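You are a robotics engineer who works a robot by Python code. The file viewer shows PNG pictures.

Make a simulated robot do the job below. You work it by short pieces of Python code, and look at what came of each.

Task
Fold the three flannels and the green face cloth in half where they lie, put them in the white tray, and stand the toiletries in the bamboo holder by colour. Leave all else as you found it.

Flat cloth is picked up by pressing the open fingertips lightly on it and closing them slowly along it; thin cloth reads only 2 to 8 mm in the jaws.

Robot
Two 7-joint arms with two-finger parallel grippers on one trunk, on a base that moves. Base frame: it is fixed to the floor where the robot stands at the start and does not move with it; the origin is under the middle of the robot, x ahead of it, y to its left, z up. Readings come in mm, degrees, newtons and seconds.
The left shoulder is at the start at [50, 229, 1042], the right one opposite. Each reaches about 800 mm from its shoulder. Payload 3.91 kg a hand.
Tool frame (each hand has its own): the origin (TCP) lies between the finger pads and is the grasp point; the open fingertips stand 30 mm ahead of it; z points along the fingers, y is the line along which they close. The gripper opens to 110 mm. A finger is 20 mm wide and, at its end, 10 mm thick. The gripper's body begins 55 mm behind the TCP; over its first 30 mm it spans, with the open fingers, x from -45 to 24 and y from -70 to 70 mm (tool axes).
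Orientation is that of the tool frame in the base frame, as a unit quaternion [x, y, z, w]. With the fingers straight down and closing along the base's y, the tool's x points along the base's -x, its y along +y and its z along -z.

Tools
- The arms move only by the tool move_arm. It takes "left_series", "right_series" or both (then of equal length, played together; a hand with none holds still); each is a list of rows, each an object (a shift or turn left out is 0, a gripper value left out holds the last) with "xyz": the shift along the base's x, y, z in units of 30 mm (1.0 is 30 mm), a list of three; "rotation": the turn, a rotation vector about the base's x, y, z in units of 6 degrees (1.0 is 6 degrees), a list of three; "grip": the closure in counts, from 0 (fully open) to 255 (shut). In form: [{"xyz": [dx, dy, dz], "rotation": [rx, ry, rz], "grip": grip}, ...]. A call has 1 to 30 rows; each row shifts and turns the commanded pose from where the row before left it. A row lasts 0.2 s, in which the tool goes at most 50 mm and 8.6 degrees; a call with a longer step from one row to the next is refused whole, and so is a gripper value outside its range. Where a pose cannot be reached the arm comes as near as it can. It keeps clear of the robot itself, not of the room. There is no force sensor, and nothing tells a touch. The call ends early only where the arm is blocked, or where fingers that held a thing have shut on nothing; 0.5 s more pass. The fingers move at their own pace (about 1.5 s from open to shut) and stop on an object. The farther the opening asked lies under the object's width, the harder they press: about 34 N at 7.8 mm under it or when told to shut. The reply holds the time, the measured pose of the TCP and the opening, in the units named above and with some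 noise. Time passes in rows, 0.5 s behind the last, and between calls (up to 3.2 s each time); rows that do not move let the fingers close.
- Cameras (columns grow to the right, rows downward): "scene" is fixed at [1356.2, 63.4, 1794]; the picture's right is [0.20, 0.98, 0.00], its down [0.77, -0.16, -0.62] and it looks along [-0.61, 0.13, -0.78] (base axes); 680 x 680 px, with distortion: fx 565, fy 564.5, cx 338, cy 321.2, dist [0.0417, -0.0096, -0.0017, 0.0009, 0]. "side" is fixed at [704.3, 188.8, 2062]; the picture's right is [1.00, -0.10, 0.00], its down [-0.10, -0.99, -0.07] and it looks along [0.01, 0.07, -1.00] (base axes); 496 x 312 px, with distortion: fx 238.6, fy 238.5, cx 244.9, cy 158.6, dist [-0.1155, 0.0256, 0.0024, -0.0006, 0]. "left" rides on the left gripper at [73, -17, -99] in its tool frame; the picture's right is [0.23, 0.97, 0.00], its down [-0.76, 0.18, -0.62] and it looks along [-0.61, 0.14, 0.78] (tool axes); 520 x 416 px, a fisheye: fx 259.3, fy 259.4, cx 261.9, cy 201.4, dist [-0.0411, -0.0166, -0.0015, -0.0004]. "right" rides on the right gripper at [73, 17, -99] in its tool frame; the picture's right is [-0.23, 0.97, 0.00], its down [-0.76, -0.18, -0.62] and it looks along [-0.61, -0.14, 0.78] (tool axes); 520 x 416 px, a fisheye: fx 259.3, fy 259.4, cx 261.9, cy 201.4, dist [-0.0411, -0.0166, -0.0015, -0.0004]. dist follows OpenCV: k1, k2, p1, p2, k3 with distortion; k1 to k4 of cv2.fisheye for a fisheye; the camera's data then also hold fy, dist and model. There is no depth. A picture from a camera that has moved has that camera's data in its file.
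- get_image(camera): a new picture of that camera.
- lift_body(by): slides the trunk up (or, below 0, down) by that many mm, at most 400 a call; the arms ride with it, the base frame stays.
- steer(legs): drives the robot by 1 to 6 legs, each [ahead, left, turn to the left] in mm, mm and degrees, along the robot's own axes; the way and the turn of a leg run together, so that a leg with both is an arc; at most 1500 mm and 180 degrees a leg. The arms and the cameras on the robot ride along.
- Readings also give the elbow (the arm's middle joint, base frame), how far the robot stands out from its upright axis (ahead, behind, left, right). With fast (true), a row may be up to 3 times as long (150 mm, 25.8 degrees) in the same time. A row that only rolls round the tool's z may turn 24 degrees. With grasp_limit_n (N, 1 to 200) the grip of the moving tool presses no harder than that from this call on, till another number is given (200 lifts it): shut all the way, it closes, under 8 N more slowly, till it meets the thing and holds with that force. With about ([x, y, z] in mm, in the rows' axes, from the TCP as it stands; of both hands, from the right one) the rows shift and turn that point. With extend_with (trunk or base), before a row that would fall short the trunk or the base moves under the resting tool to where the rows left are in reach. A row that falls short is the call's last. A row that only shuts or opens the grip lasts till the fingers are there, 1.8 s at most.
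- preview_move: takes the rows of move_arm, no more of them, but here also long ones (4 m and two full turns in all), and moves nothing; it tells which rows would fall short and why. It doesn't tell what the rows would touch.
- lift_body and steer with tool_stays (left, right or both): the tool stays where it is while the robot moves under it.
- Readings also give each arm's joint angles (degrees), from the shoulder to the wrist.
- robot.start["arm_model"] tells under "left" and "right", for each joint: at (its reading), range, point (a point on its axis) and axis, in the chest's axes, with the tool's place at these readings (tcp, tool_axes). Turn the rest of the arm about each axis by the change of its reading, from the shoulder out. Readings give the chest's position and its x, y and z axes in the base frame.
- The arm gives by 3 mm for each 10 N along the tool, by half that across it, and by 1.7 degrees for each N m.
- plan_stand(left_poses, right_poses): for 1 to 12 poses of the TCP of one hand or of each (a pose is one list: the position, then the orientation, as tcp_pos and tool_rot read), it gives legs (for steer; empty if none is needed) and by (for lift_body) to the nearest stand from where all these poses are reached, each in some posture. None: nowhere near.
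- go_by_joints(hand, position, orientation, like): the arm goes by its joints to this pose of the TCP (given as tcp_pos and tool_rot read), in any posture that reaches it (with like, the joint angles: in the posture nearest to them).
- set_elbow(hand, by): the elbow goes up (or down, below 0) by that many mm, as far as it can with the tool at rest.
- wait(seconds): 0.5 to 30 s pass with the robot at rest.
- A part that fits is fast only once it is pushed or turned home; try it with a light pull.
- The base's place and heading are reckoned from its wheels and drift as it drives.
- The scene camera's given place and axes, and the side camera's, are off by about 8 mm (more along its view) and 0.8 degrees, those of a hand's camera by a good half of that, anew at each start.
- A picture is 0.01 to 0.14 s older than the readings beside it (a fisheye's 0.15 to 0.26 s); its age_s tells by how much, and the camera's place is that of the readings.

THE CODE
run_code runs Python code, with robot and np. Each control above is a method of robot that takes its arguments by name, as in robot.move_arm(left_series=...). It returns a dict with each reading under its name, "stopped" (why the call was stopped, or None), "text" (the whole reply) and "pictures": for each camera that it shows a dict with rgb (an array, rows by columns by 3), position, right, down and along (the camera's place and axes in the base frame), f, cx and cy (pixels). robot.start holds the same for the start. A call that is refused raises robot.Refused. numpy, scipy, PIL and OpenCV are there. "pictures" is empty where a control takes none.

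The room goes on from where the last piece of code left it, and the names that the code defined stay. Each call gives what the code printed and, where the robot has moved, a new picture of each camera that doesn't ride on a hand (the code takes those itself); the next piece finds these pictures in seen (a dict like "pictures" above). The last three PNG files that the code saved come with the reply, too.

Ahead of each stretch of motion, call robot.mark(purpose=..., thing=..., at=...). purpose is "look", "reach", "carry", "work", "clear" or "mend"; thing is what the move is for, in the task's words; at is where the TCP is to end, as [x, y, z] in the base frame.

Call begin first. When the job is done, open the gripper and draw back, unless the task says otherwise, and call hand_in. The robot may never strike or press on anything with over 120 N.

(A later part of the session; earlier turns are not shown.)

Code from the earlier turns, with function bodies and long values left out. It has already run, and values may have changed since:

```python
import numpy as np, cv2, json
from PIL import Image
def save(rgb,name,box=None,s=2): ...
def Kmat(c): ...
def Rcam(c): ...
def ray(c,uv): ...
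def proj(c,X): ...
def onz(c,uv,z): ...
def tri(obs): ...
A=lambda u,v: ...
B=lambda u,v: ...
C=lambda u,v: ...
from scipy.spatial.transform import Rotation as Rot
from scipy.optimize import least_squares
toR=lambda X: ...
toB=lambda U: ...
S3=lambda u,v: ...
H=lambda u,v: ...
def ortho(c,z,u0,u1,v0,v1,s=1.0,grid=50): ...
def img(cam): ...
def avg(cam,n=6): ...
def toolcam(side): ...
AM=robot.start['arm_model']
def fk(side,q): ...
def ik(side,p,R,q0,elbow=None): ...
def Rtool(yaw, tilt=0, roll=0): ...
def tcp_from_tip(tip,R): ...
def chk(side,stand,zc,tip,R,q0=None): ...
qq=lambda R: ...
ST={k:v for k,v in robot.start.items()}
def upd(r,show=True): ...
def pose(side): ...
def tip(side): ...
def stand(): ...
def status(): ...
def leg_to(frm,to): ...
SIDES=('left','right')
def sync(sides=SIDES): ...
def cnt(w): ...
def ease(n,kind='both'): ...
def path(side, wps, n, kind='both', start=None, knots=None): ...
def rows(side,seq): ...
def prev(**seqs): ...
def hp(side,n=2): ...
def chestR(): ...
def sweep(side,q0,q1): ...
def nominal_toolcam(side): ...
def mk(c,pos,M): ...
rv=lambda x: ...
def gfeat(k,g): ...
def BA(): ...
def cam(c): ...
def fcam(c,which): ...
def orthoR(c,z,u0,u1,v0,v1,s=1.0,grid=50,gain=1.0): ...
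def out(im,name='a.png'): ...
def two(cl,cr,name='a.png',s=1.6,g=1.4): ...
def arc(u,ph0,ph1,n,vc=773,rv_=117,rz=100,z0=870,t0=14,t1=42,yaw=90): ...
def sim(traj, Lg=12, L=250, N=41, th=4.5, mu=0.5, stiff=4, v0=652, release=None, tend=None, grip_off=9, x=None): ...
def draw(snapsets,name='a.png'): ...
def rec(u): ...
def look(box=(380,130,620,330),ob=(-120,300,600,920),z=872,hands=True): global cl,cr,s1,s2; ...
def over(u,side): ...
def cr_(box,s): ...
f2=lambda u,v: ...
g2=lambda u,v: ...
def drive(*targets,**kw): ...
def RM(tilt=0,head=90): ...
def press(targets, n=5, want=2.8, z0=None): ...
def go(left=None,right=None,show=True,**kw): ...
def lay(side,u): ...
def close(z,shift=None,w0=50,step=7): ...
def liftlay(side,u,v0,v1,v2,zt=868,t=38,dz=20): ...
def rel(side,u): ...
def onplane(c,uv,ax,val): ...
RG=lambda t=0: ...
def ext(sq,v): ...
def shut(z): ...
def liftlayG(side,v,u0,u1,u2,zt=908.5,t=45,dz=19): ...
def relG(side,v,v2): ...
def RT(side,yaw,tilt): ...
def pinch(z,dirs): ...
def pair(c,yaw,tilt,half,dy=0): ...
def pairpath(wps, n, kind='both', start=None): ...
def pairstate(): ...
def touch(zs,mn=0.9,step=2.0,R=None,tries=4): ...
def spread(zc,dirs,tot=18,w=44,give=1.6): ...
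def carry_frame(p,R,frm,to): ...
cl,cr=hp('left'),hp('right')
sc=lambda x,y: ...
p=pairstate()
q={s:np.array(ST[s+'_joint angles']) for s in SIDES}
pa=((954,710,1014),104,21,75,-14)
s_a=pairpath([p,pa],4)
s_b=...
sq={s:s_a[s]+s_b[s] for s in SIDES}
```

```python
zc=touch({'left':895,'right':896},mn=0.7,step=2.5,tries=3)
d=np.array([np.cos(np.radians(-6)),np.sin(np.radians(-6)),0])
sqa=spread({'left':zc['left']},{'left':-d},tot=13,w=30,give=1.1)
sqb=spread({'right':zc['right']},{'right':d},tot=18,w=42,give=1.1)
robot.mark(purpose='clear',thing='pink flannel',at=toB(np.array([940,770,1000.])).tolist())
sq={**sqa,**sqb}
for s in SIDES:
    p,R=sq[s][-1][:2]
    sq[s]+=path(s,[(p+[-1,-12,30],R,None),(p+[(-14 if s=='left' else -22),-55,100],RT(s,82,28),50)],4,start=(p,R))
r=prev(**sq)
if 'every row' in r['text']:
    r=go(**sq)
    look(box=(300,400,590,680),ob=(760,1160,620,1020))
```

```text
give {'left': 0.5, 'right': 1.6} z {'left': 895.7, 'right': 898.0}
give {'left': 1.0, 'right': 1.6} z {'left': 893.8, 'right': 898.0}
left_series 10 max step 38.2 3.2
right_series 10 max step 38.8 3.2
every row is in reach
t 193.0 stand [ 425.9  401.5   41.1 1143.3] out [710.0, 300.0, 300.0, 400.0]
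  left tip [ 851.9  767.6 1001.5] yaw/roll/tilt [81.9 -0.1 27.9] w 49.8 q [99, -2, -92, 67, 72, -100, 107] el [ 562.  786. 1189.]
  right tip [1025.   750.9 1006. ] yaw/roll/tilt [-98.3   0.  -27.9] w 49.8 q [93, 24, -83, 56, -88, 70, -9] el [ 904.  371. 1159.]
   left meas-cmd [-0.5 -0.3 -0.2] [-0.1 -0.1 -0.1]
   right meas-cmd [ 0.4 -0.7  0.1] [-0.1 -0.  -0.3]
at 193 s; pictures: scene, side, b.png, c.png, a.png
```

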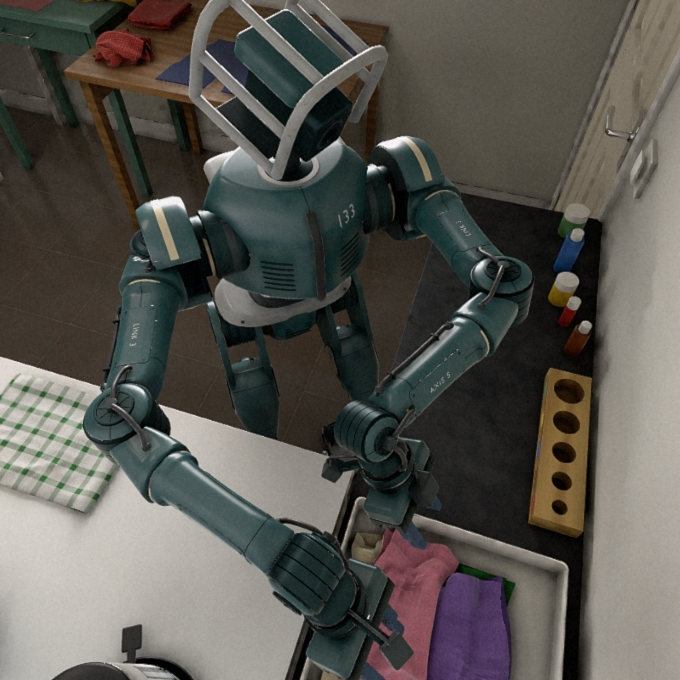

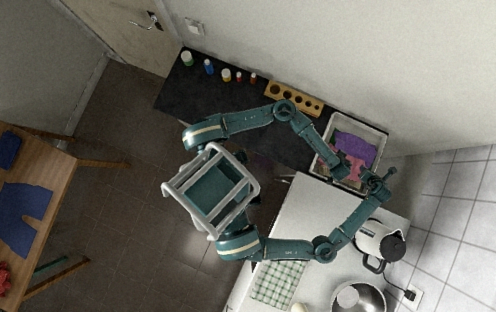

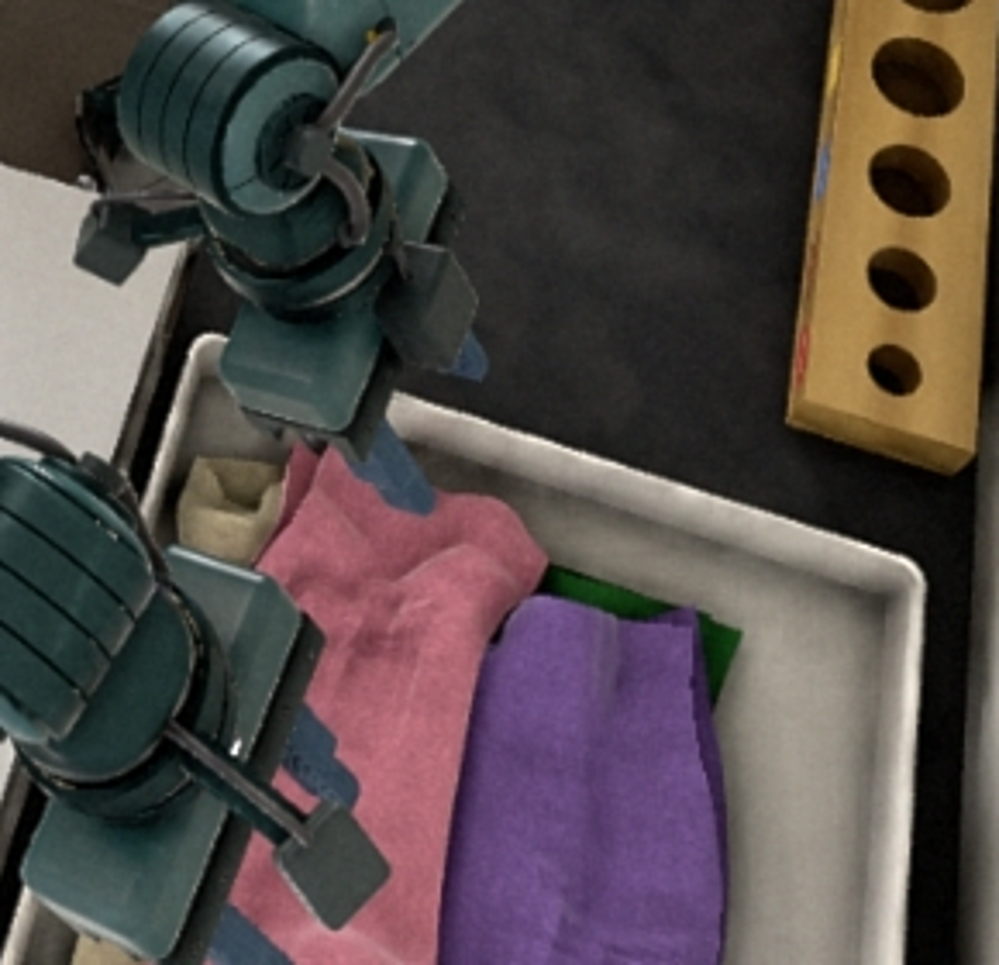

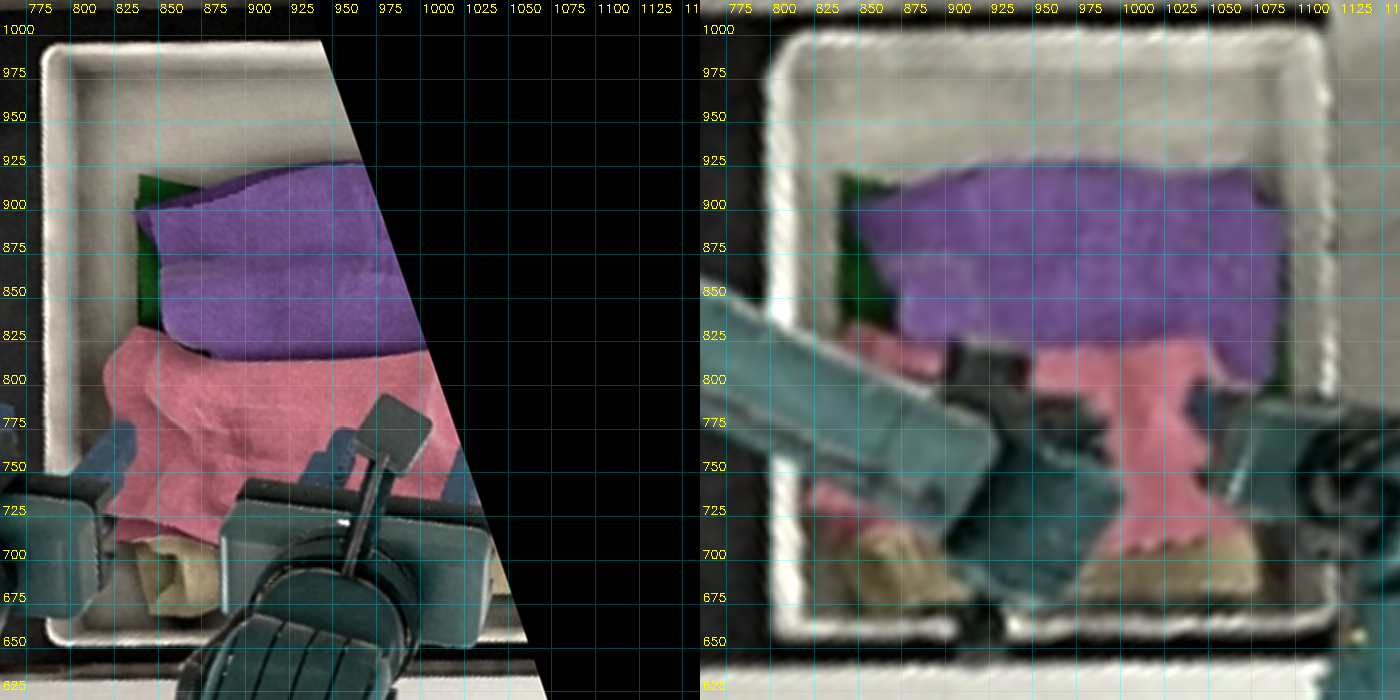

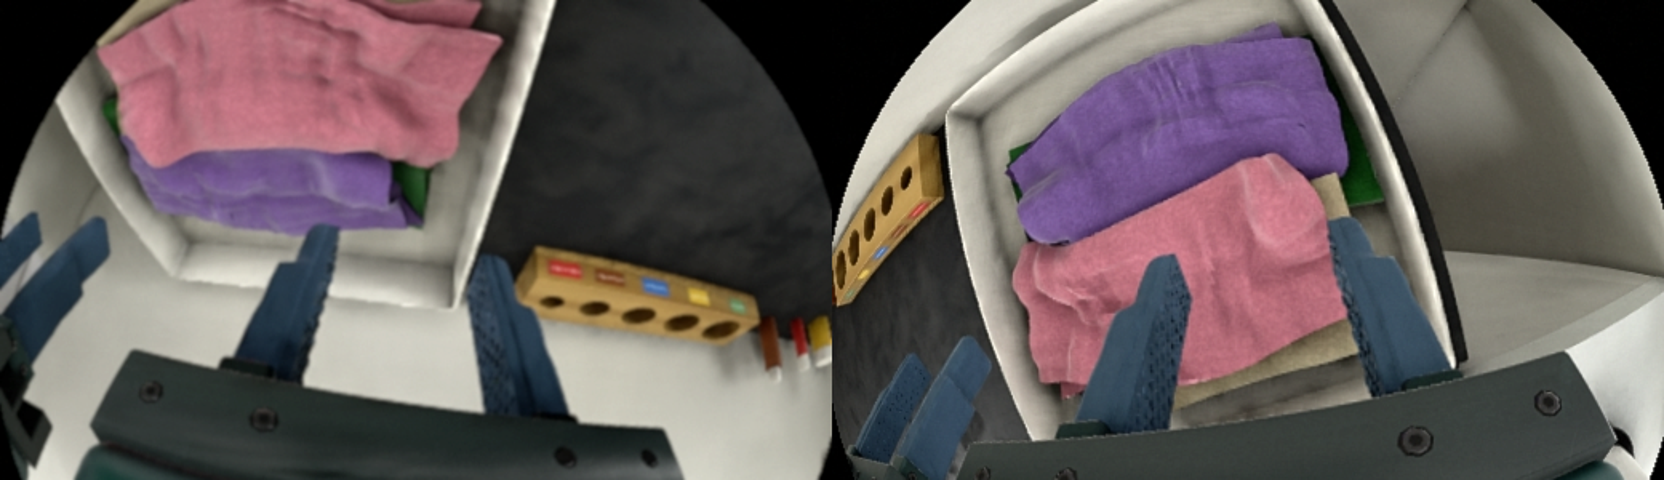

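```python
out(np.hstack([orthoR(cam(cl),890,790,1130,640,1000,2.2,25,1.3),orthoR(cam(cr),890,790,1130,640,1000,2.2,25,1.3)]),'b.png')
save(np.clip(np.hstack([cl['rgb'][0:180,30:350],cr['rgb'][90:270,70:390]])*1.4,0,255),'a.png',None,2.5)
```

```text
at 193 s; pictures: b.png, a.png
```

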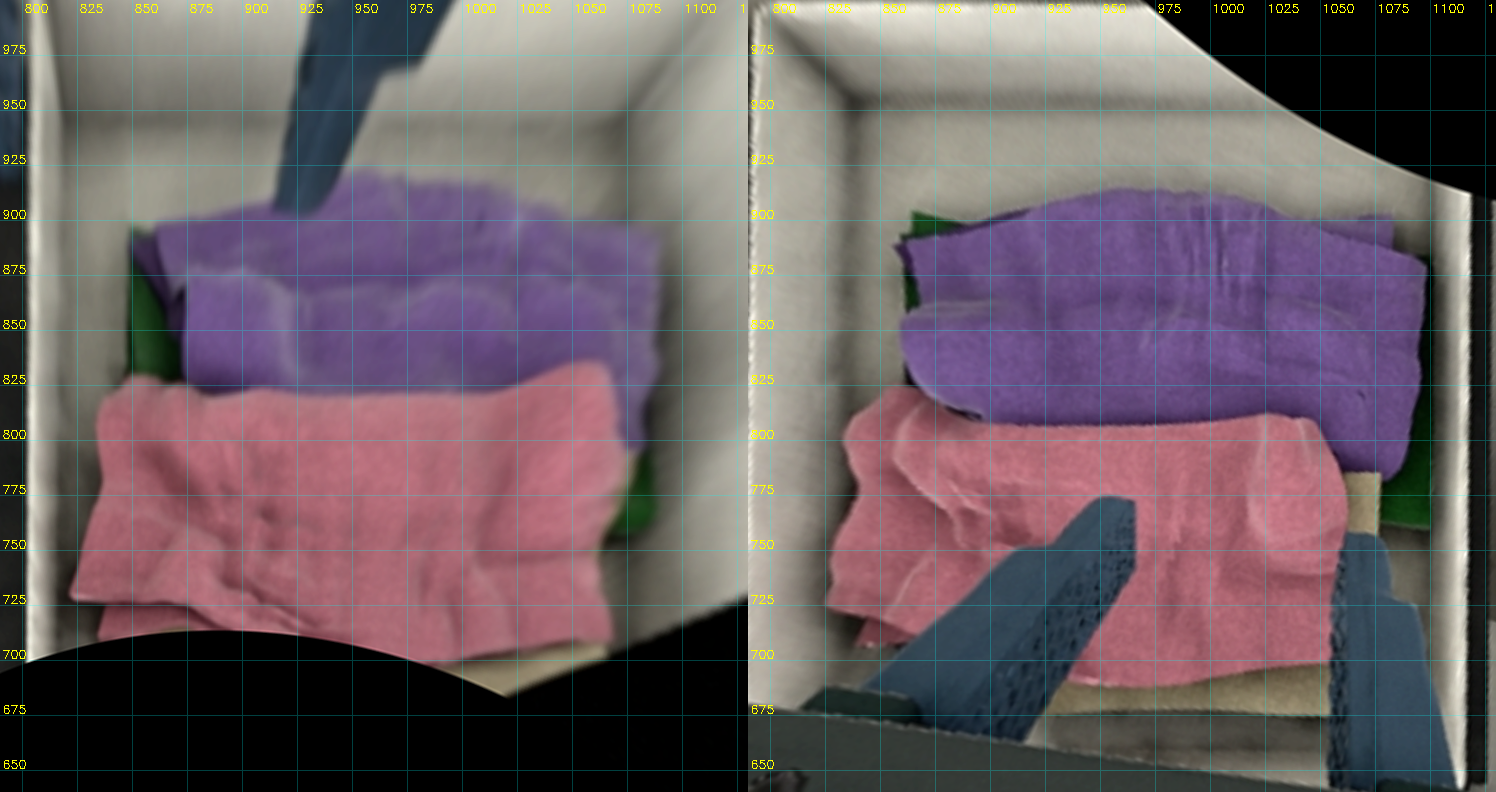

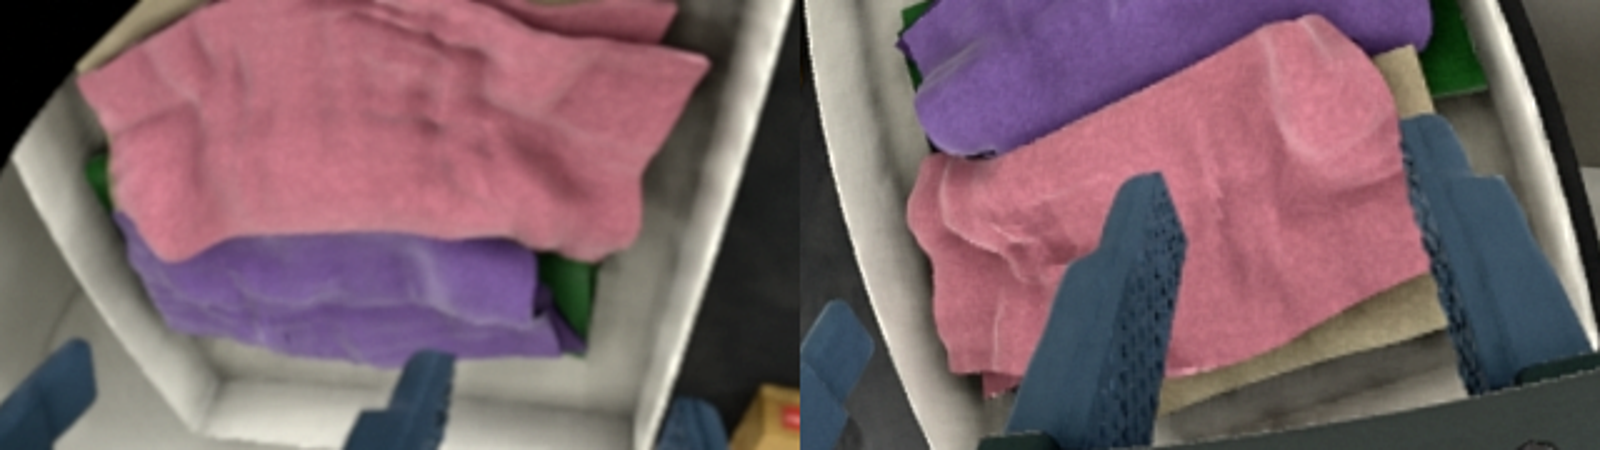

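```python
OBJ={'green':(4,934,929,50),'blue':(129,931,972,34),'yellow':(224,932,925,42),'red':(288,949,933,19),'brown':(359,969,951,27)}
HOLE={'green':(479,965,55),'yellow':(548,966,47),'blue':(609,967,39),'brown':(662,967,32),'red':(709,968,24)}
qL=np.array(ST['left_joint angles']);qR=np.array(ST['right_joint angles'])
print(AM['left']['range'])
for st in [(426,401,72),(426,395,78),(420,380,75)]:
    print(st)
    for k in OBJ:
        for nm,t in (('pick',(OBJ[k][0]+5,OBJ[k][1]+14,905)),('pre',(OBJ[k][0]+5,OBJ[k][1]-55,965)),('place',(HOLE[k][0]+5,HOLE[k][1]+14,910)),('hov',(HOLE[k][0]+5,HOLE[k][1]+14,990))):
            r=chk('left',st,1143,np.array(t,float),Rtool(90,30),qL)
            el=Rot.from_euler('z',st[2],degrees=True).apply(r[3])+[st[0],st[1],1143]
            print('  ',k,nm,r[0].round(0),round(r[1],1),round(r[2],1),el.round(0))
```

```text
[[-66.0, 170.0], [-23.0, 147.0], [-147.0, 147.0], [2.0, 144.0], [-164.0, 164.0], [-115.0, 115.0], [-172.0, 172.0]]
(426, 401, 72)
   green pick [ 61. 105. -77. 109.  77. -47.  30.] 0.0 35.1 [ -82.  563. 1177.]
   green pre [ 81. 119. -82. 122.  81. -60.  25.] 0.0 21.7 [ -84.  483. 1167.]
   green place [ 91.  28. -99.  96.  60. -80.  91.] 0.0 34.7 [ 190.  828. 1147.]
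   green hov [ 105.   28. -102.   96.   72.  -82.   88.] 0.0 33.4 [ 189.  821. 1210.]
   blue pick [ 61.  93. -72. 122.  61. -61.  56.] 0.0 22.2 [ -70.  620. 1147.]
   blue pre [ 62. 106. -64. 137.  70. -66.  56.] 0.0 7.4 [ -82.  559. 1183.]
   blue place [ 89.   3. -97.  68.  62. -80.  87.] 0.0 26.4 [ 321.  814. 1136.]
   blue hov [ 101.    3. -100.   69.   74.  -82.   85.] 0.0 26.2 [ 320.  809. 1199.]
   yellow pick [ 73.  77. -82. 124.  54. -74.  70.] 0.0 19.7 [ -34.  692. 1121.]
   yellow pre [ 88.  84. -85. 140.  64. -84.  74.] 0.0 4.4 [ -52.  662. 1143.]
   yellow place [ 91.  15. -99.  83.  62. -80.  91.] 0.0 34.9 [ 259.  828. 1146.]
   yellow hov [ 103.   15. -102.   83.   74.  -81.   88.] 0.0 33.5 [ 258.  821. 1210.]
   red pick [ 82.  64. -90. 119.  54. -78.  77.] 0.0 25.0 [  13.  747. 1121.]
   red pre [100.  68. -98. 134.  64. -85.  85.] 0.0 9.7 [  -3.  731. 1163.]
   red place [ 85. -23. -90.  27.  58. -76.  72.] 2.4 0.0 [ 442.  739. 1119.]
   red hov [ 94. -23. -90.  27.  65. -81.  69.] 2.1 0.0 [ 442.  739. 1164.]
   brown pick [ 87.  50. -95. 110.  56. -79.  83.] 0.0 34.2 [  76.  792. 1129.]
   brown pre [ 103.   52. -103.  125.   65.  -84.   93.] 0.0 19.1 [  66.  783. 1187.]
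   brown place [ 86.  -8. -93.  51.  59. -80.  81.] 0.0 14.7 [ 379.  788. 1122.]
   brown hov [ 97.  -8. -95.  51.  70. -83.  79.] 0.0 14.6 [ 379.  786. 1179.]
(426, 395, 78)
   green pick [ 63.  93. -73. 105.  75. -53.  30.] 0.0 39.4 [ -91.  559. 1148.]
   green pre [ 72. 107. -73. 119.  80. -60.  29.] 0.0 25.0 [ -97.  488. 1172.]
   green place [ 90.  19. -98.  88.  60. -79.  86.] 0.0 36.4 [ 194.  802. 1141.]
   green hov [ 103.   19. -100.   88.   72.  -80.   84.] 0.0 35.0 [ 194.  795. 1205.]
   blue pick [ 68.  81. -75. 116.  60. -66.  53.] 0.0 27.6 [ -71.  617. 1123.]
   blue pre [ 69.  92. -67. 132.  68. -73.  55.] 0.0 12.2 [ -89.  565. 1148.]
   blue place [ 86.  -6. -93.  57.  59. -79.  80.] 0.0 16.7 [ 329.  779. 1122.]
   blue hov [ 98.  -6. -95.  58.  70. -82.  78.] 0.0 16.6 [ 328.  777. 1182.]
   yellow pick [ 78.  67. -86. 118.  55. -74.  68.] 0.0 25.9 [ -30.  684. 1116.]
   yellow pre [ 94.  74. -92. 134.  64. -82.  74.] 0.0 10.2 [ -51.  657. 1150.]
   yellow place [ 89.   6. -97.  74.  61. -79.  85.] 0.0 29.2 [ 263.  798. 1136.]
   yellow hov [101.   6. -99.  74.  73. -80.  83.] 0.0 29.1 [ 263.  793. 1200.]
   red pick [ 84.  54. -91. 112.  55. -76.  75.] 0.0 31.8 [  18.  733. 1120.]
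   red pre [100.  59. -99. 128.  64. -83.  84.] 0.0 16.0 [   0.  717. 1171.]
   red place [ 85. -23. -90.  34.  57. -74.  73.] 32.0 0.0 [ 406.  733. 1117.]
   red hov [ 94. -23. -90.  34.  65. -79.  71.] 31.6 0.0 [ 406.  733. 1164.]
   brown pick [ 87.  40. -94. 102.  56. -77.  79.] 0.0 37.8 [  82.  773. 1127.]
   brown pre [ 102.   43. -101.  118.   66.  -82.   90.] 0.0 25.8 [  68.  763. 1189.]
   brown place [ 85. -21. -90.  35.  57. -77.  72.] 0.1 2.3 [ 397.  740. 1117.]
   brown hov [ 95. -21. -91.  35.  67. -81.  70.] 0.1 2.4 [ 396.  741. 1167.]
(420, 380, 75)
   green pick [ 62.  96. -73. 104.  75. -52.  30.] 0.0 40.1 [ -90.  560. 1154.]
   green pre [ 73. 109. -75. 118.  80. -59.  29.] 0.0 25.7 [ -97.  488. 1173.]
   green place [ 90.  22. -97.  87.  60. -79.  85.] 0.0 36.4 [ 194.  798. 1139.]
   green hov [ 102.   22. -100.   87.   72.  -80.   83.] 0.0 34.8 [ 194.  792. 1202.]
   blue pick [ 66.  84. -74. 116.  61. -65.  53.] 0.0 28.5 [ -70.  617. 1127.]
   blue pre [ 63.  95. -62. 131.  68. -72.  56.] 0.0 13.0 [ -89.  564. 1155.]
   blue place [ 86.  -4. -93.  56.  59. -79.  79.] 0.0 19.2 [ 330.  774. 1123.]
   blue hov [ 98.  -4. -96.  56.  70. -82.  77.] 0.0 19.2 [ 330.  772. 1181.]
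   yellow pick [ 77.  69. -84. 117.  55. -74.  68.] 0.0 26.8 [ -29.  682. 1117.]
   yellow pre [ 93.  76. -91. 133.  64. -82.  74.] 0.0 11.1 [ -50.  655. 1148.]
   yellow place [ 89.   9. -96.  73.  61. -79.  84.] 0.0 31.9 [ 264.  794. 1135.]
   yellow hov [101.   9. -99.  73.  73. -81.  82.] 0.0 31.7 [ 264.  789. 1197.]
   red pick [ 83.  57. -90. 111.  55. -76.  74.] 0.0 32.7 [  19.  730. 1120.]
   red pre [ 99.  61. -98. 127.  64. -83.  83.] 0.0 16.9 [   1.  714. 1167.]
   red place [ 85. -23. -90.  28.  58. -73.  71.] 28.4 0.0 [ 418.  718. 1118.]
   red hov [ 94. -23. -90.  28.  65. -78.  68.] 28.0 0.0 [ 418.  719. 1163.]
   brown pick [ 86.  43. -94. 101.  56. -77.  78.] 0.0 37.9 [  83.  770. 1125.]
   brown pre [ 102.   46. -101.  117.   66.  -82.   89.] 0.0 26.7 [  68.  760. 1185.]
   brown place [ 85. -19. -90.  33.  57. -76.  71.] 0.1 4.3 [ 400.  733. 1117.]
   brown hov [ 95. -19. -91.  33.  66. -81.  68.] 0.1 4.4 [ 400.  734. 1166.]
at 193 s; pictures: none, as the robot has not moved
```

```python
STO=(426,392,70)
for k,nm,t,yw in (('red','place',(714,985,912),84),('red','hov',(714,985,975),84),('yellow','pre',(229,905,975),90),('blue','pre',(134,905,1000),90),('green','pre',(9,905,975),95)):
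    r=chk('left',STO,1143,np.array(t,float),Rtool(yw,30),qL);print(k,nm,r[0].round(0),round(r[1],1),round(r[2],1))
now=stand()[:3]
tl=carry_frame((295,915,990),Rtool(90,30),STO,now)
tr=carry_frame((850,705,1040),RT('right',92,28),STO,now)
print(tl[0],tr[0])
sq={'left':path('left',[(tl[0],tl[1],40)],11),'right':path('right',[(tr[0],tr[1],None)],11)}
r=prev(**sq)
```

```text
red place [ 85. -17. -89.  33.  58. -75.  68.] 0.1 6.5
red hov [ 93. -16. -90.  34.  65. -79.  67.] 0.1 6.8
yellow pre [ 89.  84. -84. 133.  65. -83.  70.] 0.0 10.7
blue pre [ 60. 104. -54. 129.  77. -71.  51.] 0.0 14.6
green pre [ 77. 115. -78. 118.  80. -62.  32.] 0.0 26.1
[564.2 922.7 990. ] [ 948.4  470.4 1040. ]
left_series 11 max step 36.2 2.3
right_series 11 max step 31.9 2.1
every row is in reach
at 193 s; pictures: scene, side
```

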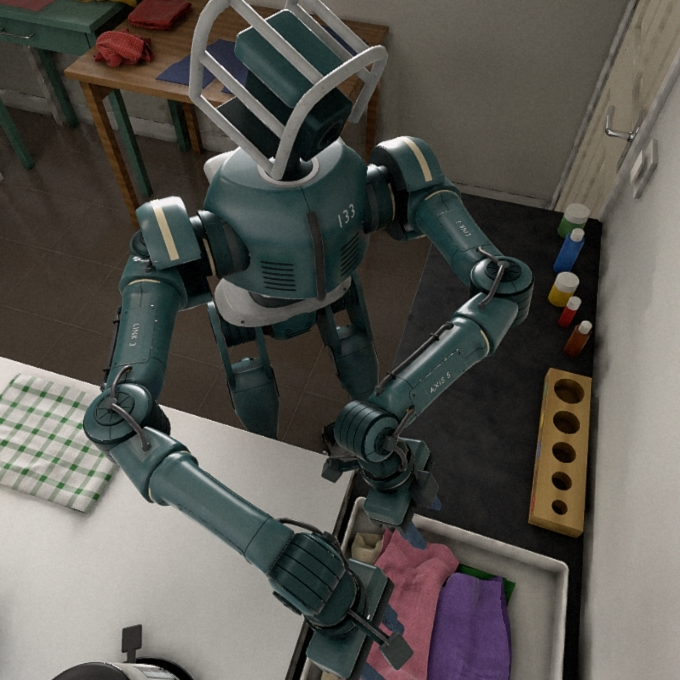

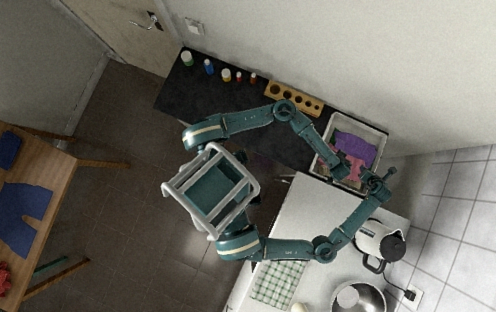

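```python
robot.mark(purpose='reach',thing='red bottle',at=toB(np.array([293,950,930.])).tolist())
r=go(**sq)
hA=hp('left',3)
r=drive(STO)
pR=hp('left',3)
s1=avg('scene',4);s2=avg('side',2)
save(np.clip(np.hstack([hA['rgb'][:300],pR['rgb'][:300]])*1.4,0,255),'a.png',None,1.6)
save(np.clip(s1['rgb']*1.3,0,255),'b.png',(500,180,640,560),3)
out(orthoR(fcam(s2,'SD'),885,760,1160,620,1020,2,25,1.3),'c.png')
```

```text
t 195.6 stand [ 425.8  401.4   41.1 1142.4] out [470.0, 300.0, 570.0, 590.0]
  left tip [564.2 922.6 989.9] yaw/roll/tilt [61.1 -0.1 30.2] w 39.8 q [100, 70, -93, 129, 67, -87, 80] el [ 220.  902. 1164.]
  right tip [ 949.   470.2 1040.1] yaw/roll/tilt [-116.9   -0.1  -28.2] w 49.8 q [99, 78, -81, 124, -90, 78, 25] el [ 871.   88. 1158.]
   left meas-cmd [ 0.1 -0.1 -0.1] [ 0.1 -0.2  0. ]
   right meas-cmd [ 0.6 -0.3  0.1] [0.2 0.  0. ]
t 197.5 stand [ 425.4  391.7   69.9 1142.3] out [470.0, 300.0, 570.0, 590.0]
  left tip [295.5 914.8 989.8] yaw/roll/tilt [90.  -0.1 30.1] w 39.8 q [100, 70, -93, 129, 67, -87, 80] el [   4.  732. 1164.]
  right tip [ 850.7  704.6 1039.7] yaw/roll/tilt [-88.2  -0.  -28.1] w 49.8 q [99, 78, -81, 124, -90, 78, 25] el [ 967.  333. 1158.]
at 198 s; pictures: scene, side, a.png, b.png, c.png
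```

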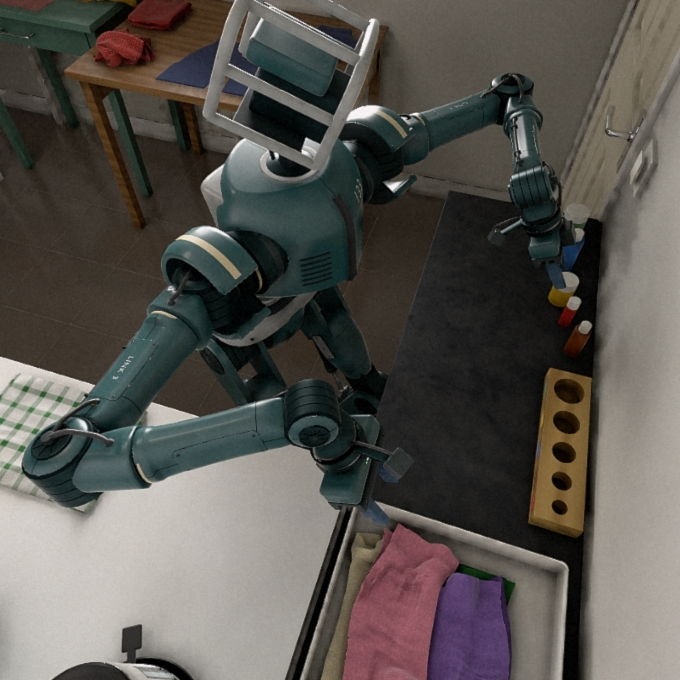

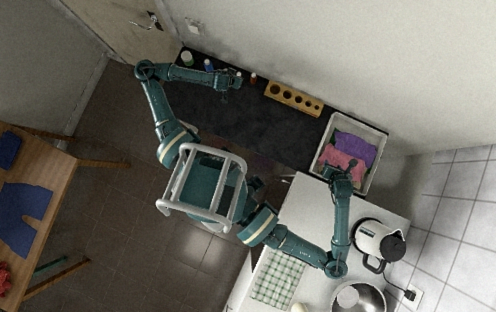

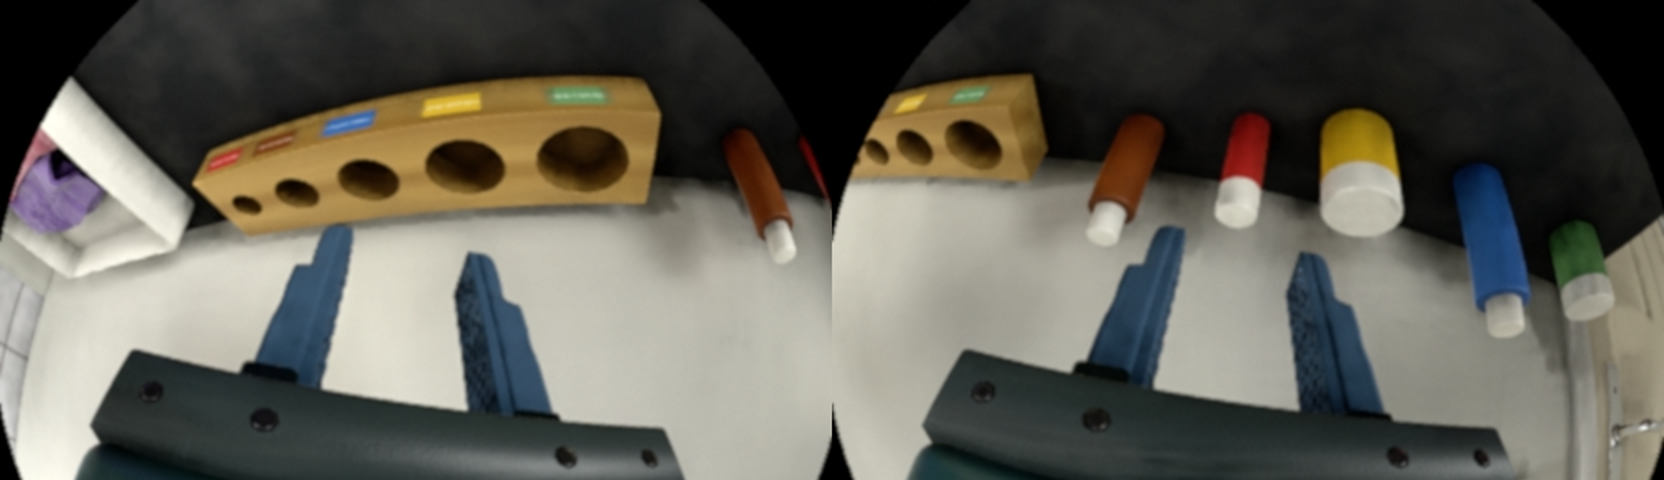

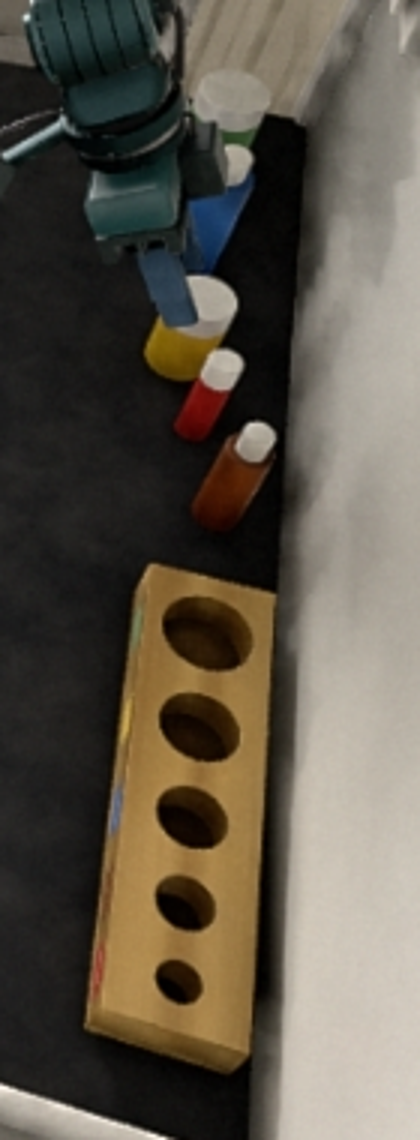

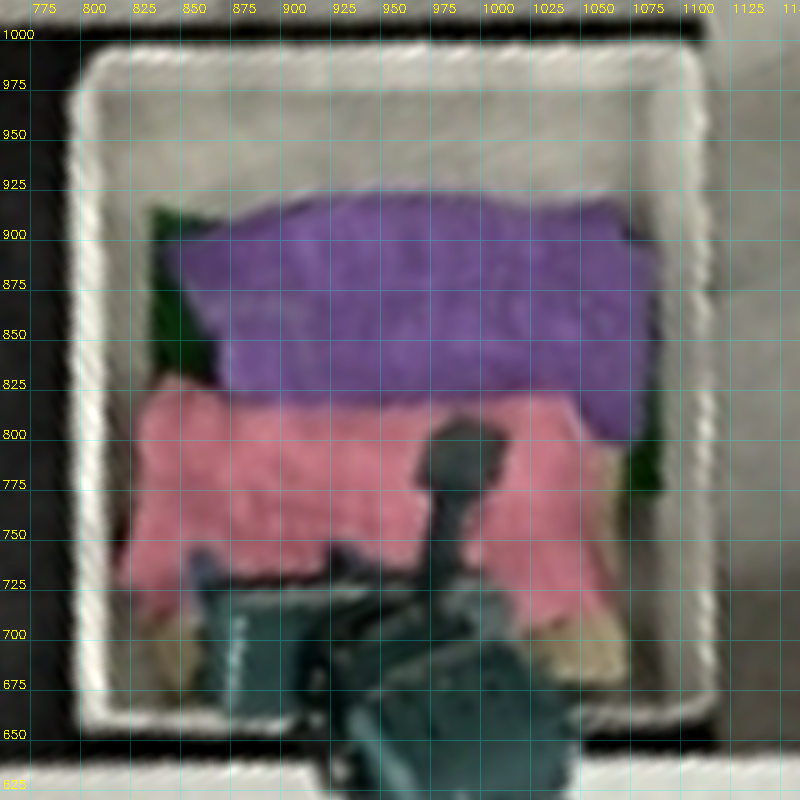

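```python
from scipy.ndimage import map_coordinates,gaussian_filter
def edgepts(c,P,N,ch,rng=3.0,sign=0,sig=0.6):
    # P 3D points, N 3D outward directions. returns pixel edge points, pixel normals, strengths
    im=gaussian_filter(c['rgb'].astype(float)@np.array(ch,float),sig)
    a=proj(c,P);b=proj(c,P+N*0.5);return a,b,im
def curve_edges(c,P,T,N,ch,rng,sign):
    im=gaussian_filter(np.asarray(c['rgb'],float)@np.array(ch,float),0.6)
    a=proj(c,P);t=proj(c,P+T*0.3)-a;t/=np.linalg.norm(t,axis=1)[:,None];n=np.c_[t[:,1],-t[:,0]]
    n*=np.sign(((proj(c,P+N*0.3)-a)*n).sum(1))[:,None]
    s=np.arange(-rng,rng+.01,0.1);X=a[:,None]+s[None,:,None]*n[:,None]
    I=map_coordinates(im,[X[...,1],X[...,0]],order=3,mode='nearest');g=np.gradient(I,axis=1)*10
    g=g*sign if sign else np.abs(g)
    j=g.argmax(1);ok=(j>1)&(j<len(s)-2)
    return a+s[j][:,None]*n,n,g.max(1)*ok
def circ(u,v,z,r,ang):
    a=np.radians(ang);N=np.c_[np.cos(a),np.sin(a),0*a]
    return np.array([u,v,z])+r*N,np.c_[-np.sin(a),np.cos(a),0*a],N
def fit(c,model,x0,free,rngs=(4,2.5,1.5),draw=None):
    # model(x) -> list of (P,T,N,ch,sign)
    x=np.array(x0,float);free=list(free)
    for rng in rngs:
        E=[curve_edges(c,*m[:3],m[3],rng,m[4]) for m in model(x)]
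        e=np.vstack([k[0] for k in E]);n=np.vstack([k[1] for k in E]);w=np.concatenate([np.clip(k[2]/(np.median(k[2])+1e-6),0,1) for k in E])
        def f(y):
            z=x.copy();z[free]=y
            return ((proj(c,np.vstack([m[0] for m in model(z)]))-e)*n).sum(1)*w
        s=least_squares(f,x[free],loss='soft_l1',f_scale=0.3);x[free]=s.x
    if draw is not None: draw.append(proj(c,np.vstack([m[0] for m in model(x)])))
    return x,float(np.median(np.abs(s.fun)))
def show(c,draw,box,s=4,g=1.4):
    im=np.array(Image.fromarray(np.clip(np.asarray(c['rgb'])*g,0,255).astype(np.uint8)).crop(box).resize(((box[2]-box[0])*s,(box[3]-box[1])*s),Image.BICUBIC))
    for d in draw:
        for p in d: cv2.circle(im,(int(round((p[0]-box[0]+.5)*s-.5)),int(round((p[1]-box[1]+.5)*s-.5))),1,(0,255,255),-1)
    return im
def holem(x,ang=np.arange(0,360,8.)): return [(*circ(*x,ang),(1,.6,0),1)]
SC0=fcam(s1,'SC');dS=[];HS={}
for k,(u,v,d) in HOLE.items():
    HS[k],e=fit(SC0,holem,(u,v,896,d/2),(0,1,3),draw=dS);print(k,'scene',HS[k],round(e,2))
A_=cam(hA);dA=[];HA={}
out(orthoR(A_,896,400,780,890,1030,4,25,1.3),'c.png')
for k,(u,v,d) in HOLE.items():
    HA[k],e=fit(A_,holem,(u+5,v+2,896,d/2),(0,1,3),rngs=(5,3,2,1.5),draw=dA);print(k,'hand',HA[k],round(e,2),HA[k]-HS[k])
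out(show(A_,dA,(110,35,430,160),5),'a.png');out(show(SC0,dS,(520,360,605,540),6),'b.png')
```

```text
green scene [479.7 965.2 896.   26.8] 0.09
yellow scene [547.8 965.9 896.   23. ] 0.08
blue scene [608.6 966.6 896.   19.5] 0.01
brown scene [662.3 967.3 896.   16.1] 0.08
red scene [708.7 967.8 896.   12.1] 0.02
green hand [485.5 966.1 896.   28.5] 0.0 [5.8 0.9 0.  1.6]
yellow hand [559.2 974.3 896.   22.9] 0.09 [11.4  8.4  0.  -0.1]
blue hand [620.2 974.2 896.   19.3] 0.08 [11.6  7.6  0.  -0.2]
brown hand [674.1 974.  896.   15.6] 0.09 [11.8  6.7  0.  -0.4]
red hand [720.5 973.9 896.   11.5] 0.1 [11.8  6.1  0.  -0.6]
at 198 s; pictures: c.png, a.png, b.png
```

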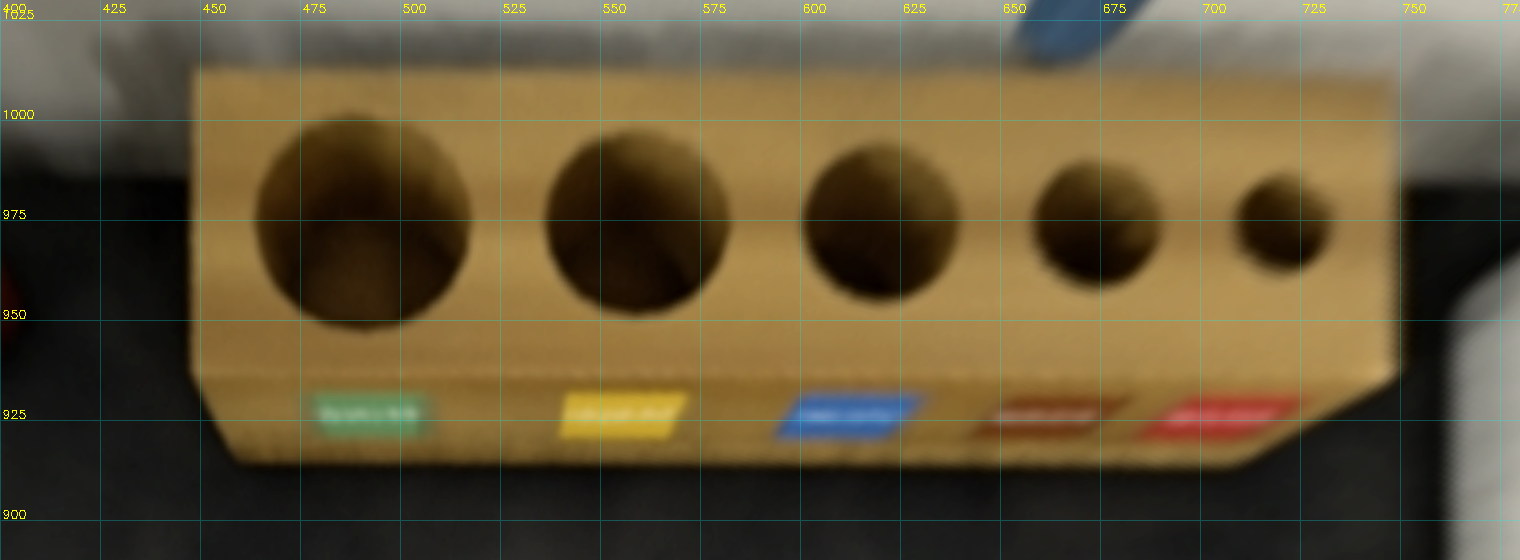

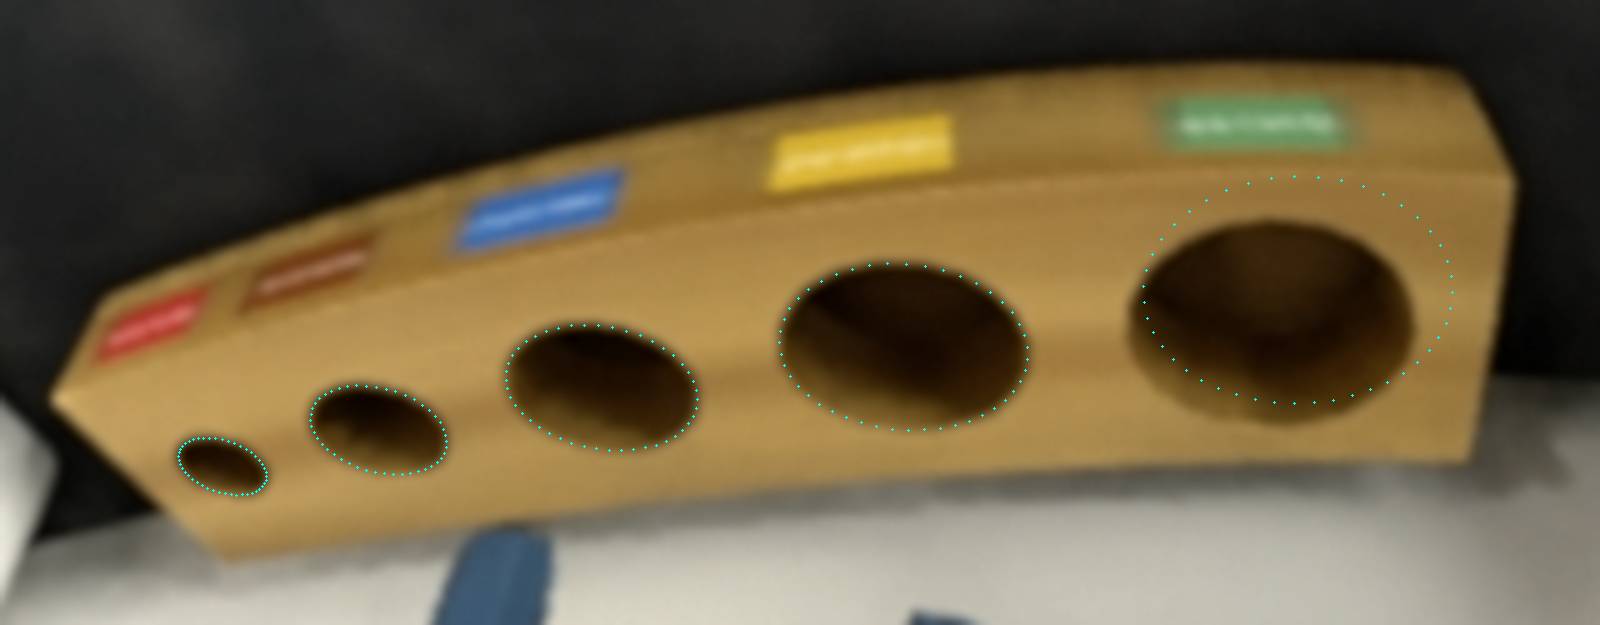

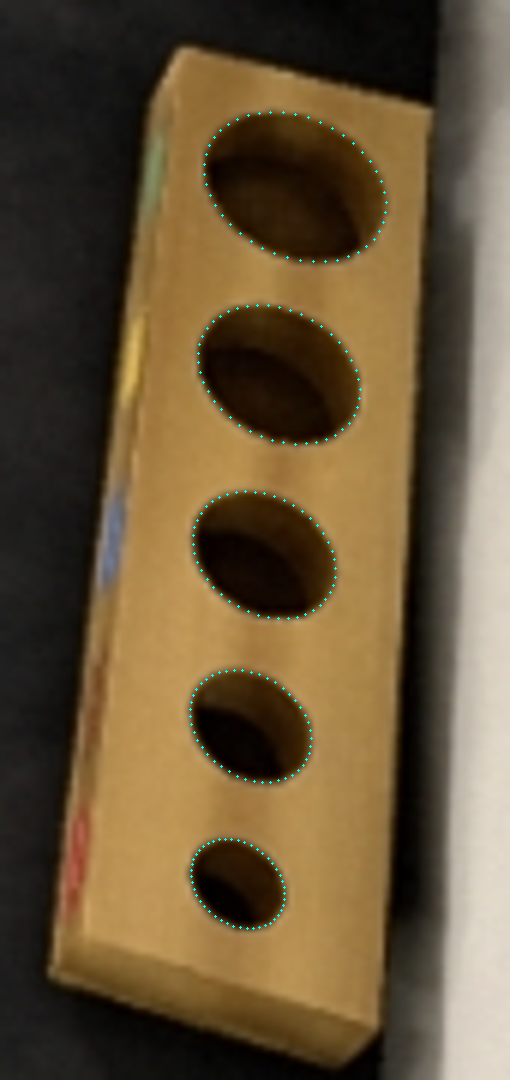

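```python
HA['green'],e=fit(A_,holem,(490.5,974.5,896,27),(0,1,3));print(HA['green'],e,HA['green']-HS['green'])
CH={'red':(1,-.3,-.3),'brown':(1,0,-.6),'yellow':(.6,.6,-.6),'blue':(-.5,0,1),'green':(-.2,1,-.5)}
def cylm(c,k,zs,base=True):
    cp=np.array(c['position'],float)
    def m(x):
        u,v,z0,r=x[:4];az=np.degrees(np.arctan2(cp[1]-v,cp[0]-u));h=np.degrees(np.arccos(r/np.hypot(cp[0]-u,cp[1]-v)))
        L=[]
        if base: L.append((*circ(u,v,z0,r,az+np.linspace(-60,60,16)),CH[k],-1))
        for sg in(-1,1):
            P,T,N=circ(u,v,z0,r,np.full(14,az+sg*h));P[:,2]+=np.linspace(*zs,14);L.append((P,np.tile([0,0,1.],(14,1)),N,CH[k],-1))
        return L
    return m
P_=cam(pR);dP=[];OH={}
ZS={'red':(4,40),'brown':(4,55),'yellow':(4,36),'blue':(4,75),'green':(4,38)}
out(orthoR(P_,864,-30,620,880,1080,2.4,25,1.4),'c.png')
for k,(u,v,zt,d) in OBJ.items():
    OH[k],e=fit(P_,cylm(P_,k,ZS[k]),(u+10,v+8,864,d/2),(0,1,3),rngs=(6,4,2.5,1.5),draw=dP);print(k,OH[k],round(e,2),OH[k][:2]-[u,v])
HP={}
for k in('green','yellow','blue'):
    HP[k],e=fit(P_,holem,HA[k],(0,1),rngs=(4,3,2,1.5),draw=dP);print('hole',k,HP[k],round(e,2),HP[k]-HS[k])
out(show(P_,dP,(0,30,520,230),3),'a.png')
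```

```text
[490.7 974.4 896.   26.9] 0.09482170098401158 [11.   9.3  0.   0. ]
green [  6.  952.1 864.   27. ] 0.09 [ 2.  18.1]
blue [135.4 945.7 864.   19.2] 0.1 [ 6.4 14.7]
yellow [231.5 946.3 864.   22.8] 0.1 [ 7.5 14.3]
red [295.7 961.7 864.   11.5] 0.1 [ 7.7 12.7]
brown [365.6 981.5 864.   15.3] 0.16 [ 6.6 12.5]
hole green [486.  974.4 896.   26.9] 0.21 [6.3 9.2 0.  0. ]
hole yellow [553.4 974.2 896.   22.9] 0.32 [ 5.6  8.3  0.  -0.1]
hole blue [613.2 973.4 896.   19.3] 0.28 [ 4.6  6.7  0.  -0.2]
at 198 s; pictures: c.png, a.png
```

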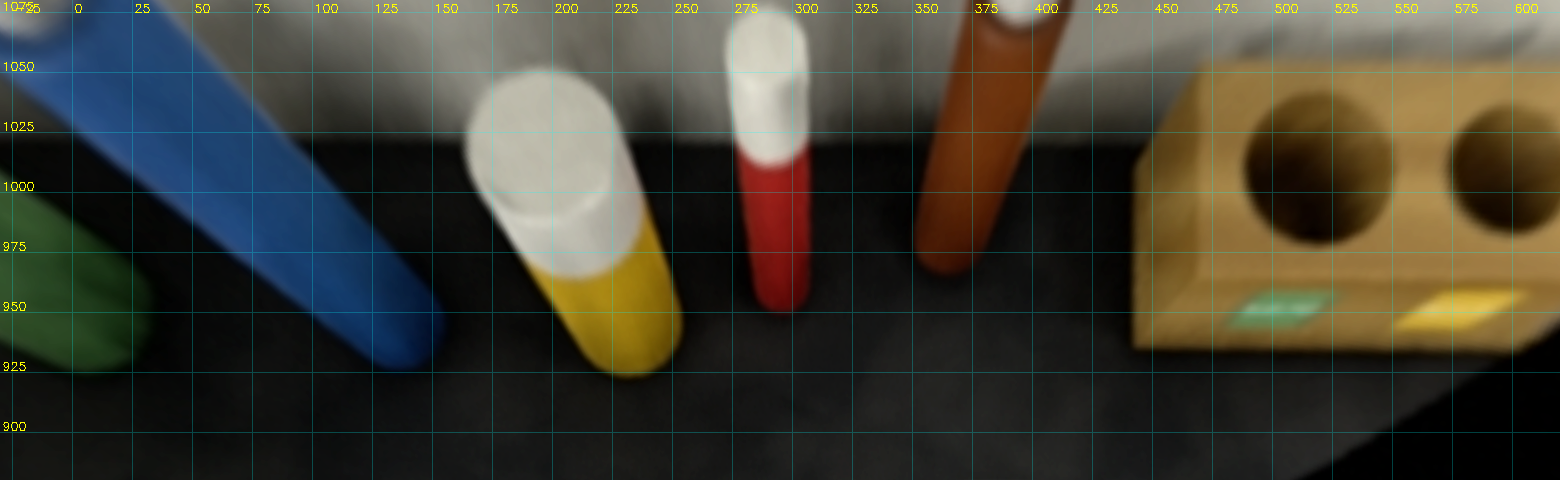

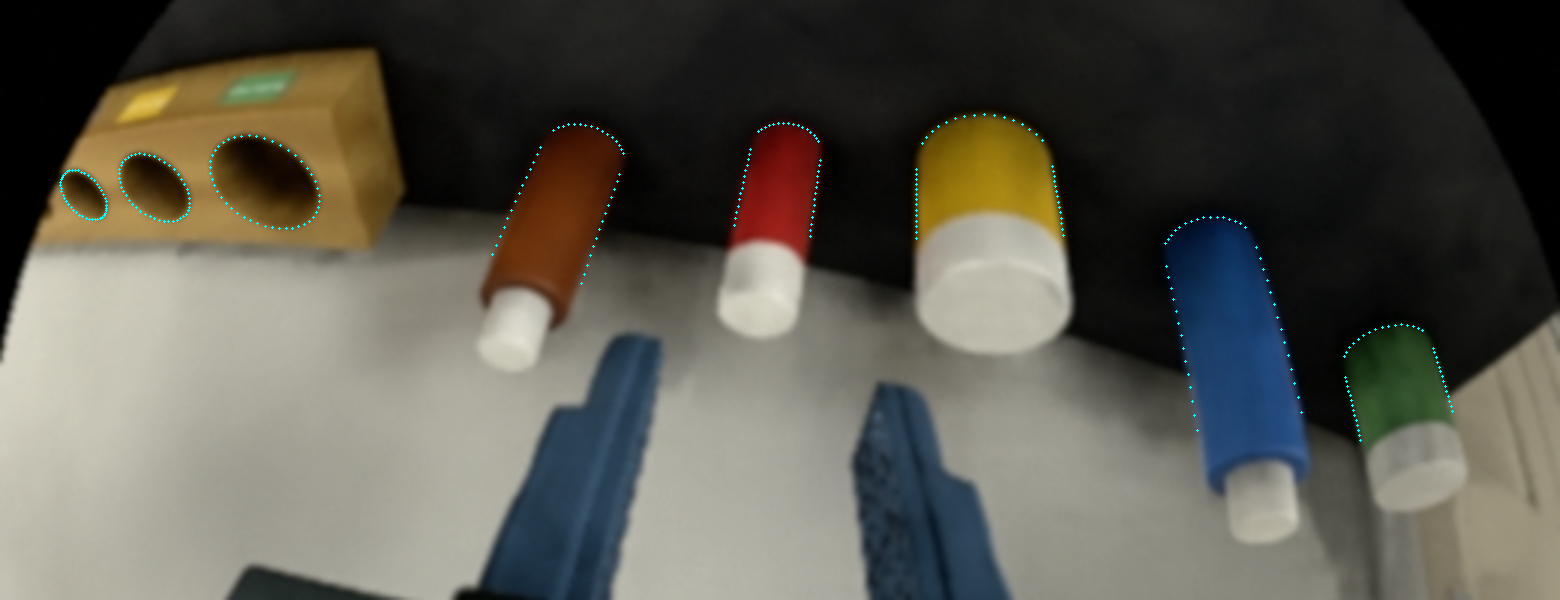

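```python
def lin(c,g=2.2):
    d=dict(c);d['rgb']=(np.asarray(c['rgb'],float)/255)**g*255;return d
for g in (1,1.6,2.2):
    print('gamma',g)
    Al,Pl,Sl=lin(A_,g),lin(P_,g),lin(SC0,g)
    for k in HOLE:
        a,e=fit(Al,holem,HA[k],(0,1,3),rngs=(2.5,2));b,e2=fit(Sl,holem,HS[k],(0,1,3),rngs=(2,1.5))
        CHs=dict(CH);CH.update({'red':(1,0,0),'brown':(1,0,0),'yellow':(1,1,0),'blue':(0,0,1),'green':(0,1,0)})
        zs={'red':(4,36),'brown':(4,22),'yellow':(4,34),'blue':(4,36),'green':(4,30)}
        o,e3=fit(Pl,cylm(Pl,k,zs[k]),OH[k],(0,1,3),rngs=(2.5,2));CH.update(CHs)
        print('  ',k,'hole r hand %.2f scene %.2f'%(a[3],b[3]),' object',o,'%.2f'%o[3],round(e3,2))
save(np.clip(pR['rgb']*1.5,0,255),'a.png',(150,50,370,170),7)
save(np.clip(robot.start['pictures']['scene']['rgb']*1.5,0,255),'b.png',(535,195,605,365),7)
```

```text
gamma 1
   green hole r hand 26.88 scene 26.84  object [  5.8 952.1 864.   27. ] 26.97 0.11
   yellow hole r hand 22.86 scene 22.99  object [231.6 946.2 864.   22.6] 22.65 0.09
   blue hole r hand 19.31 scene 19.53  object [135.6 945.6 864.   19.2] 19.16 0.09
   brown hole r hand 15.65 scene 16.05  object [365.5 981.6 864.   15.3] 15.33 0.09
   red hole r hand 11.47 scene 12.07  object [295.7 961.7 864.   11.5] 11.55 0.09
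gamma 1.6
   green hole r hand 27.12 scene 27.02  object [  5.3 952.3 864.   26.5] 26.46 0.09
   yellow hole r hand 23.19 scene 23.17  object [231.6 946.3 864.   22.2] 22.20 0.08
   blue hole r hand 19.69 scene 19.76  object [135.4 945.8 864.   18.7] 18.74 0.09
   brown hole r hand 16.08 scene 16.31  object [365.5 981.7 864.   14.9] 14.89 0.11
   red hole r hand 12.05 scene 12.34  object [295.7 961.8 864.   11.1] 11.10 0.09
gamma 2.2
   green hole r hand 27.31 scene 27.18  object [  4.8 952.5 864.   26.1] 26.13 0.09
   yellow hole r hand 23.45 scene 23.32  object [231.5 946.4 864.   21.9] 21.95 0.08
   blue hole r hand 19.95 scene 19.92  object [135.2 945.9 864.   18.4] 18.44 0.09
   brown hole r hand 16.36 scene 16.52  object [365.5 981.8 864.   14.5] 14.55 0.1
   red hole r hand 12.46 scene 12.49  object [295.7 961.9 864.   10.8] 10.80 0.11
at 198 s; pictures: a.png, b.png
```

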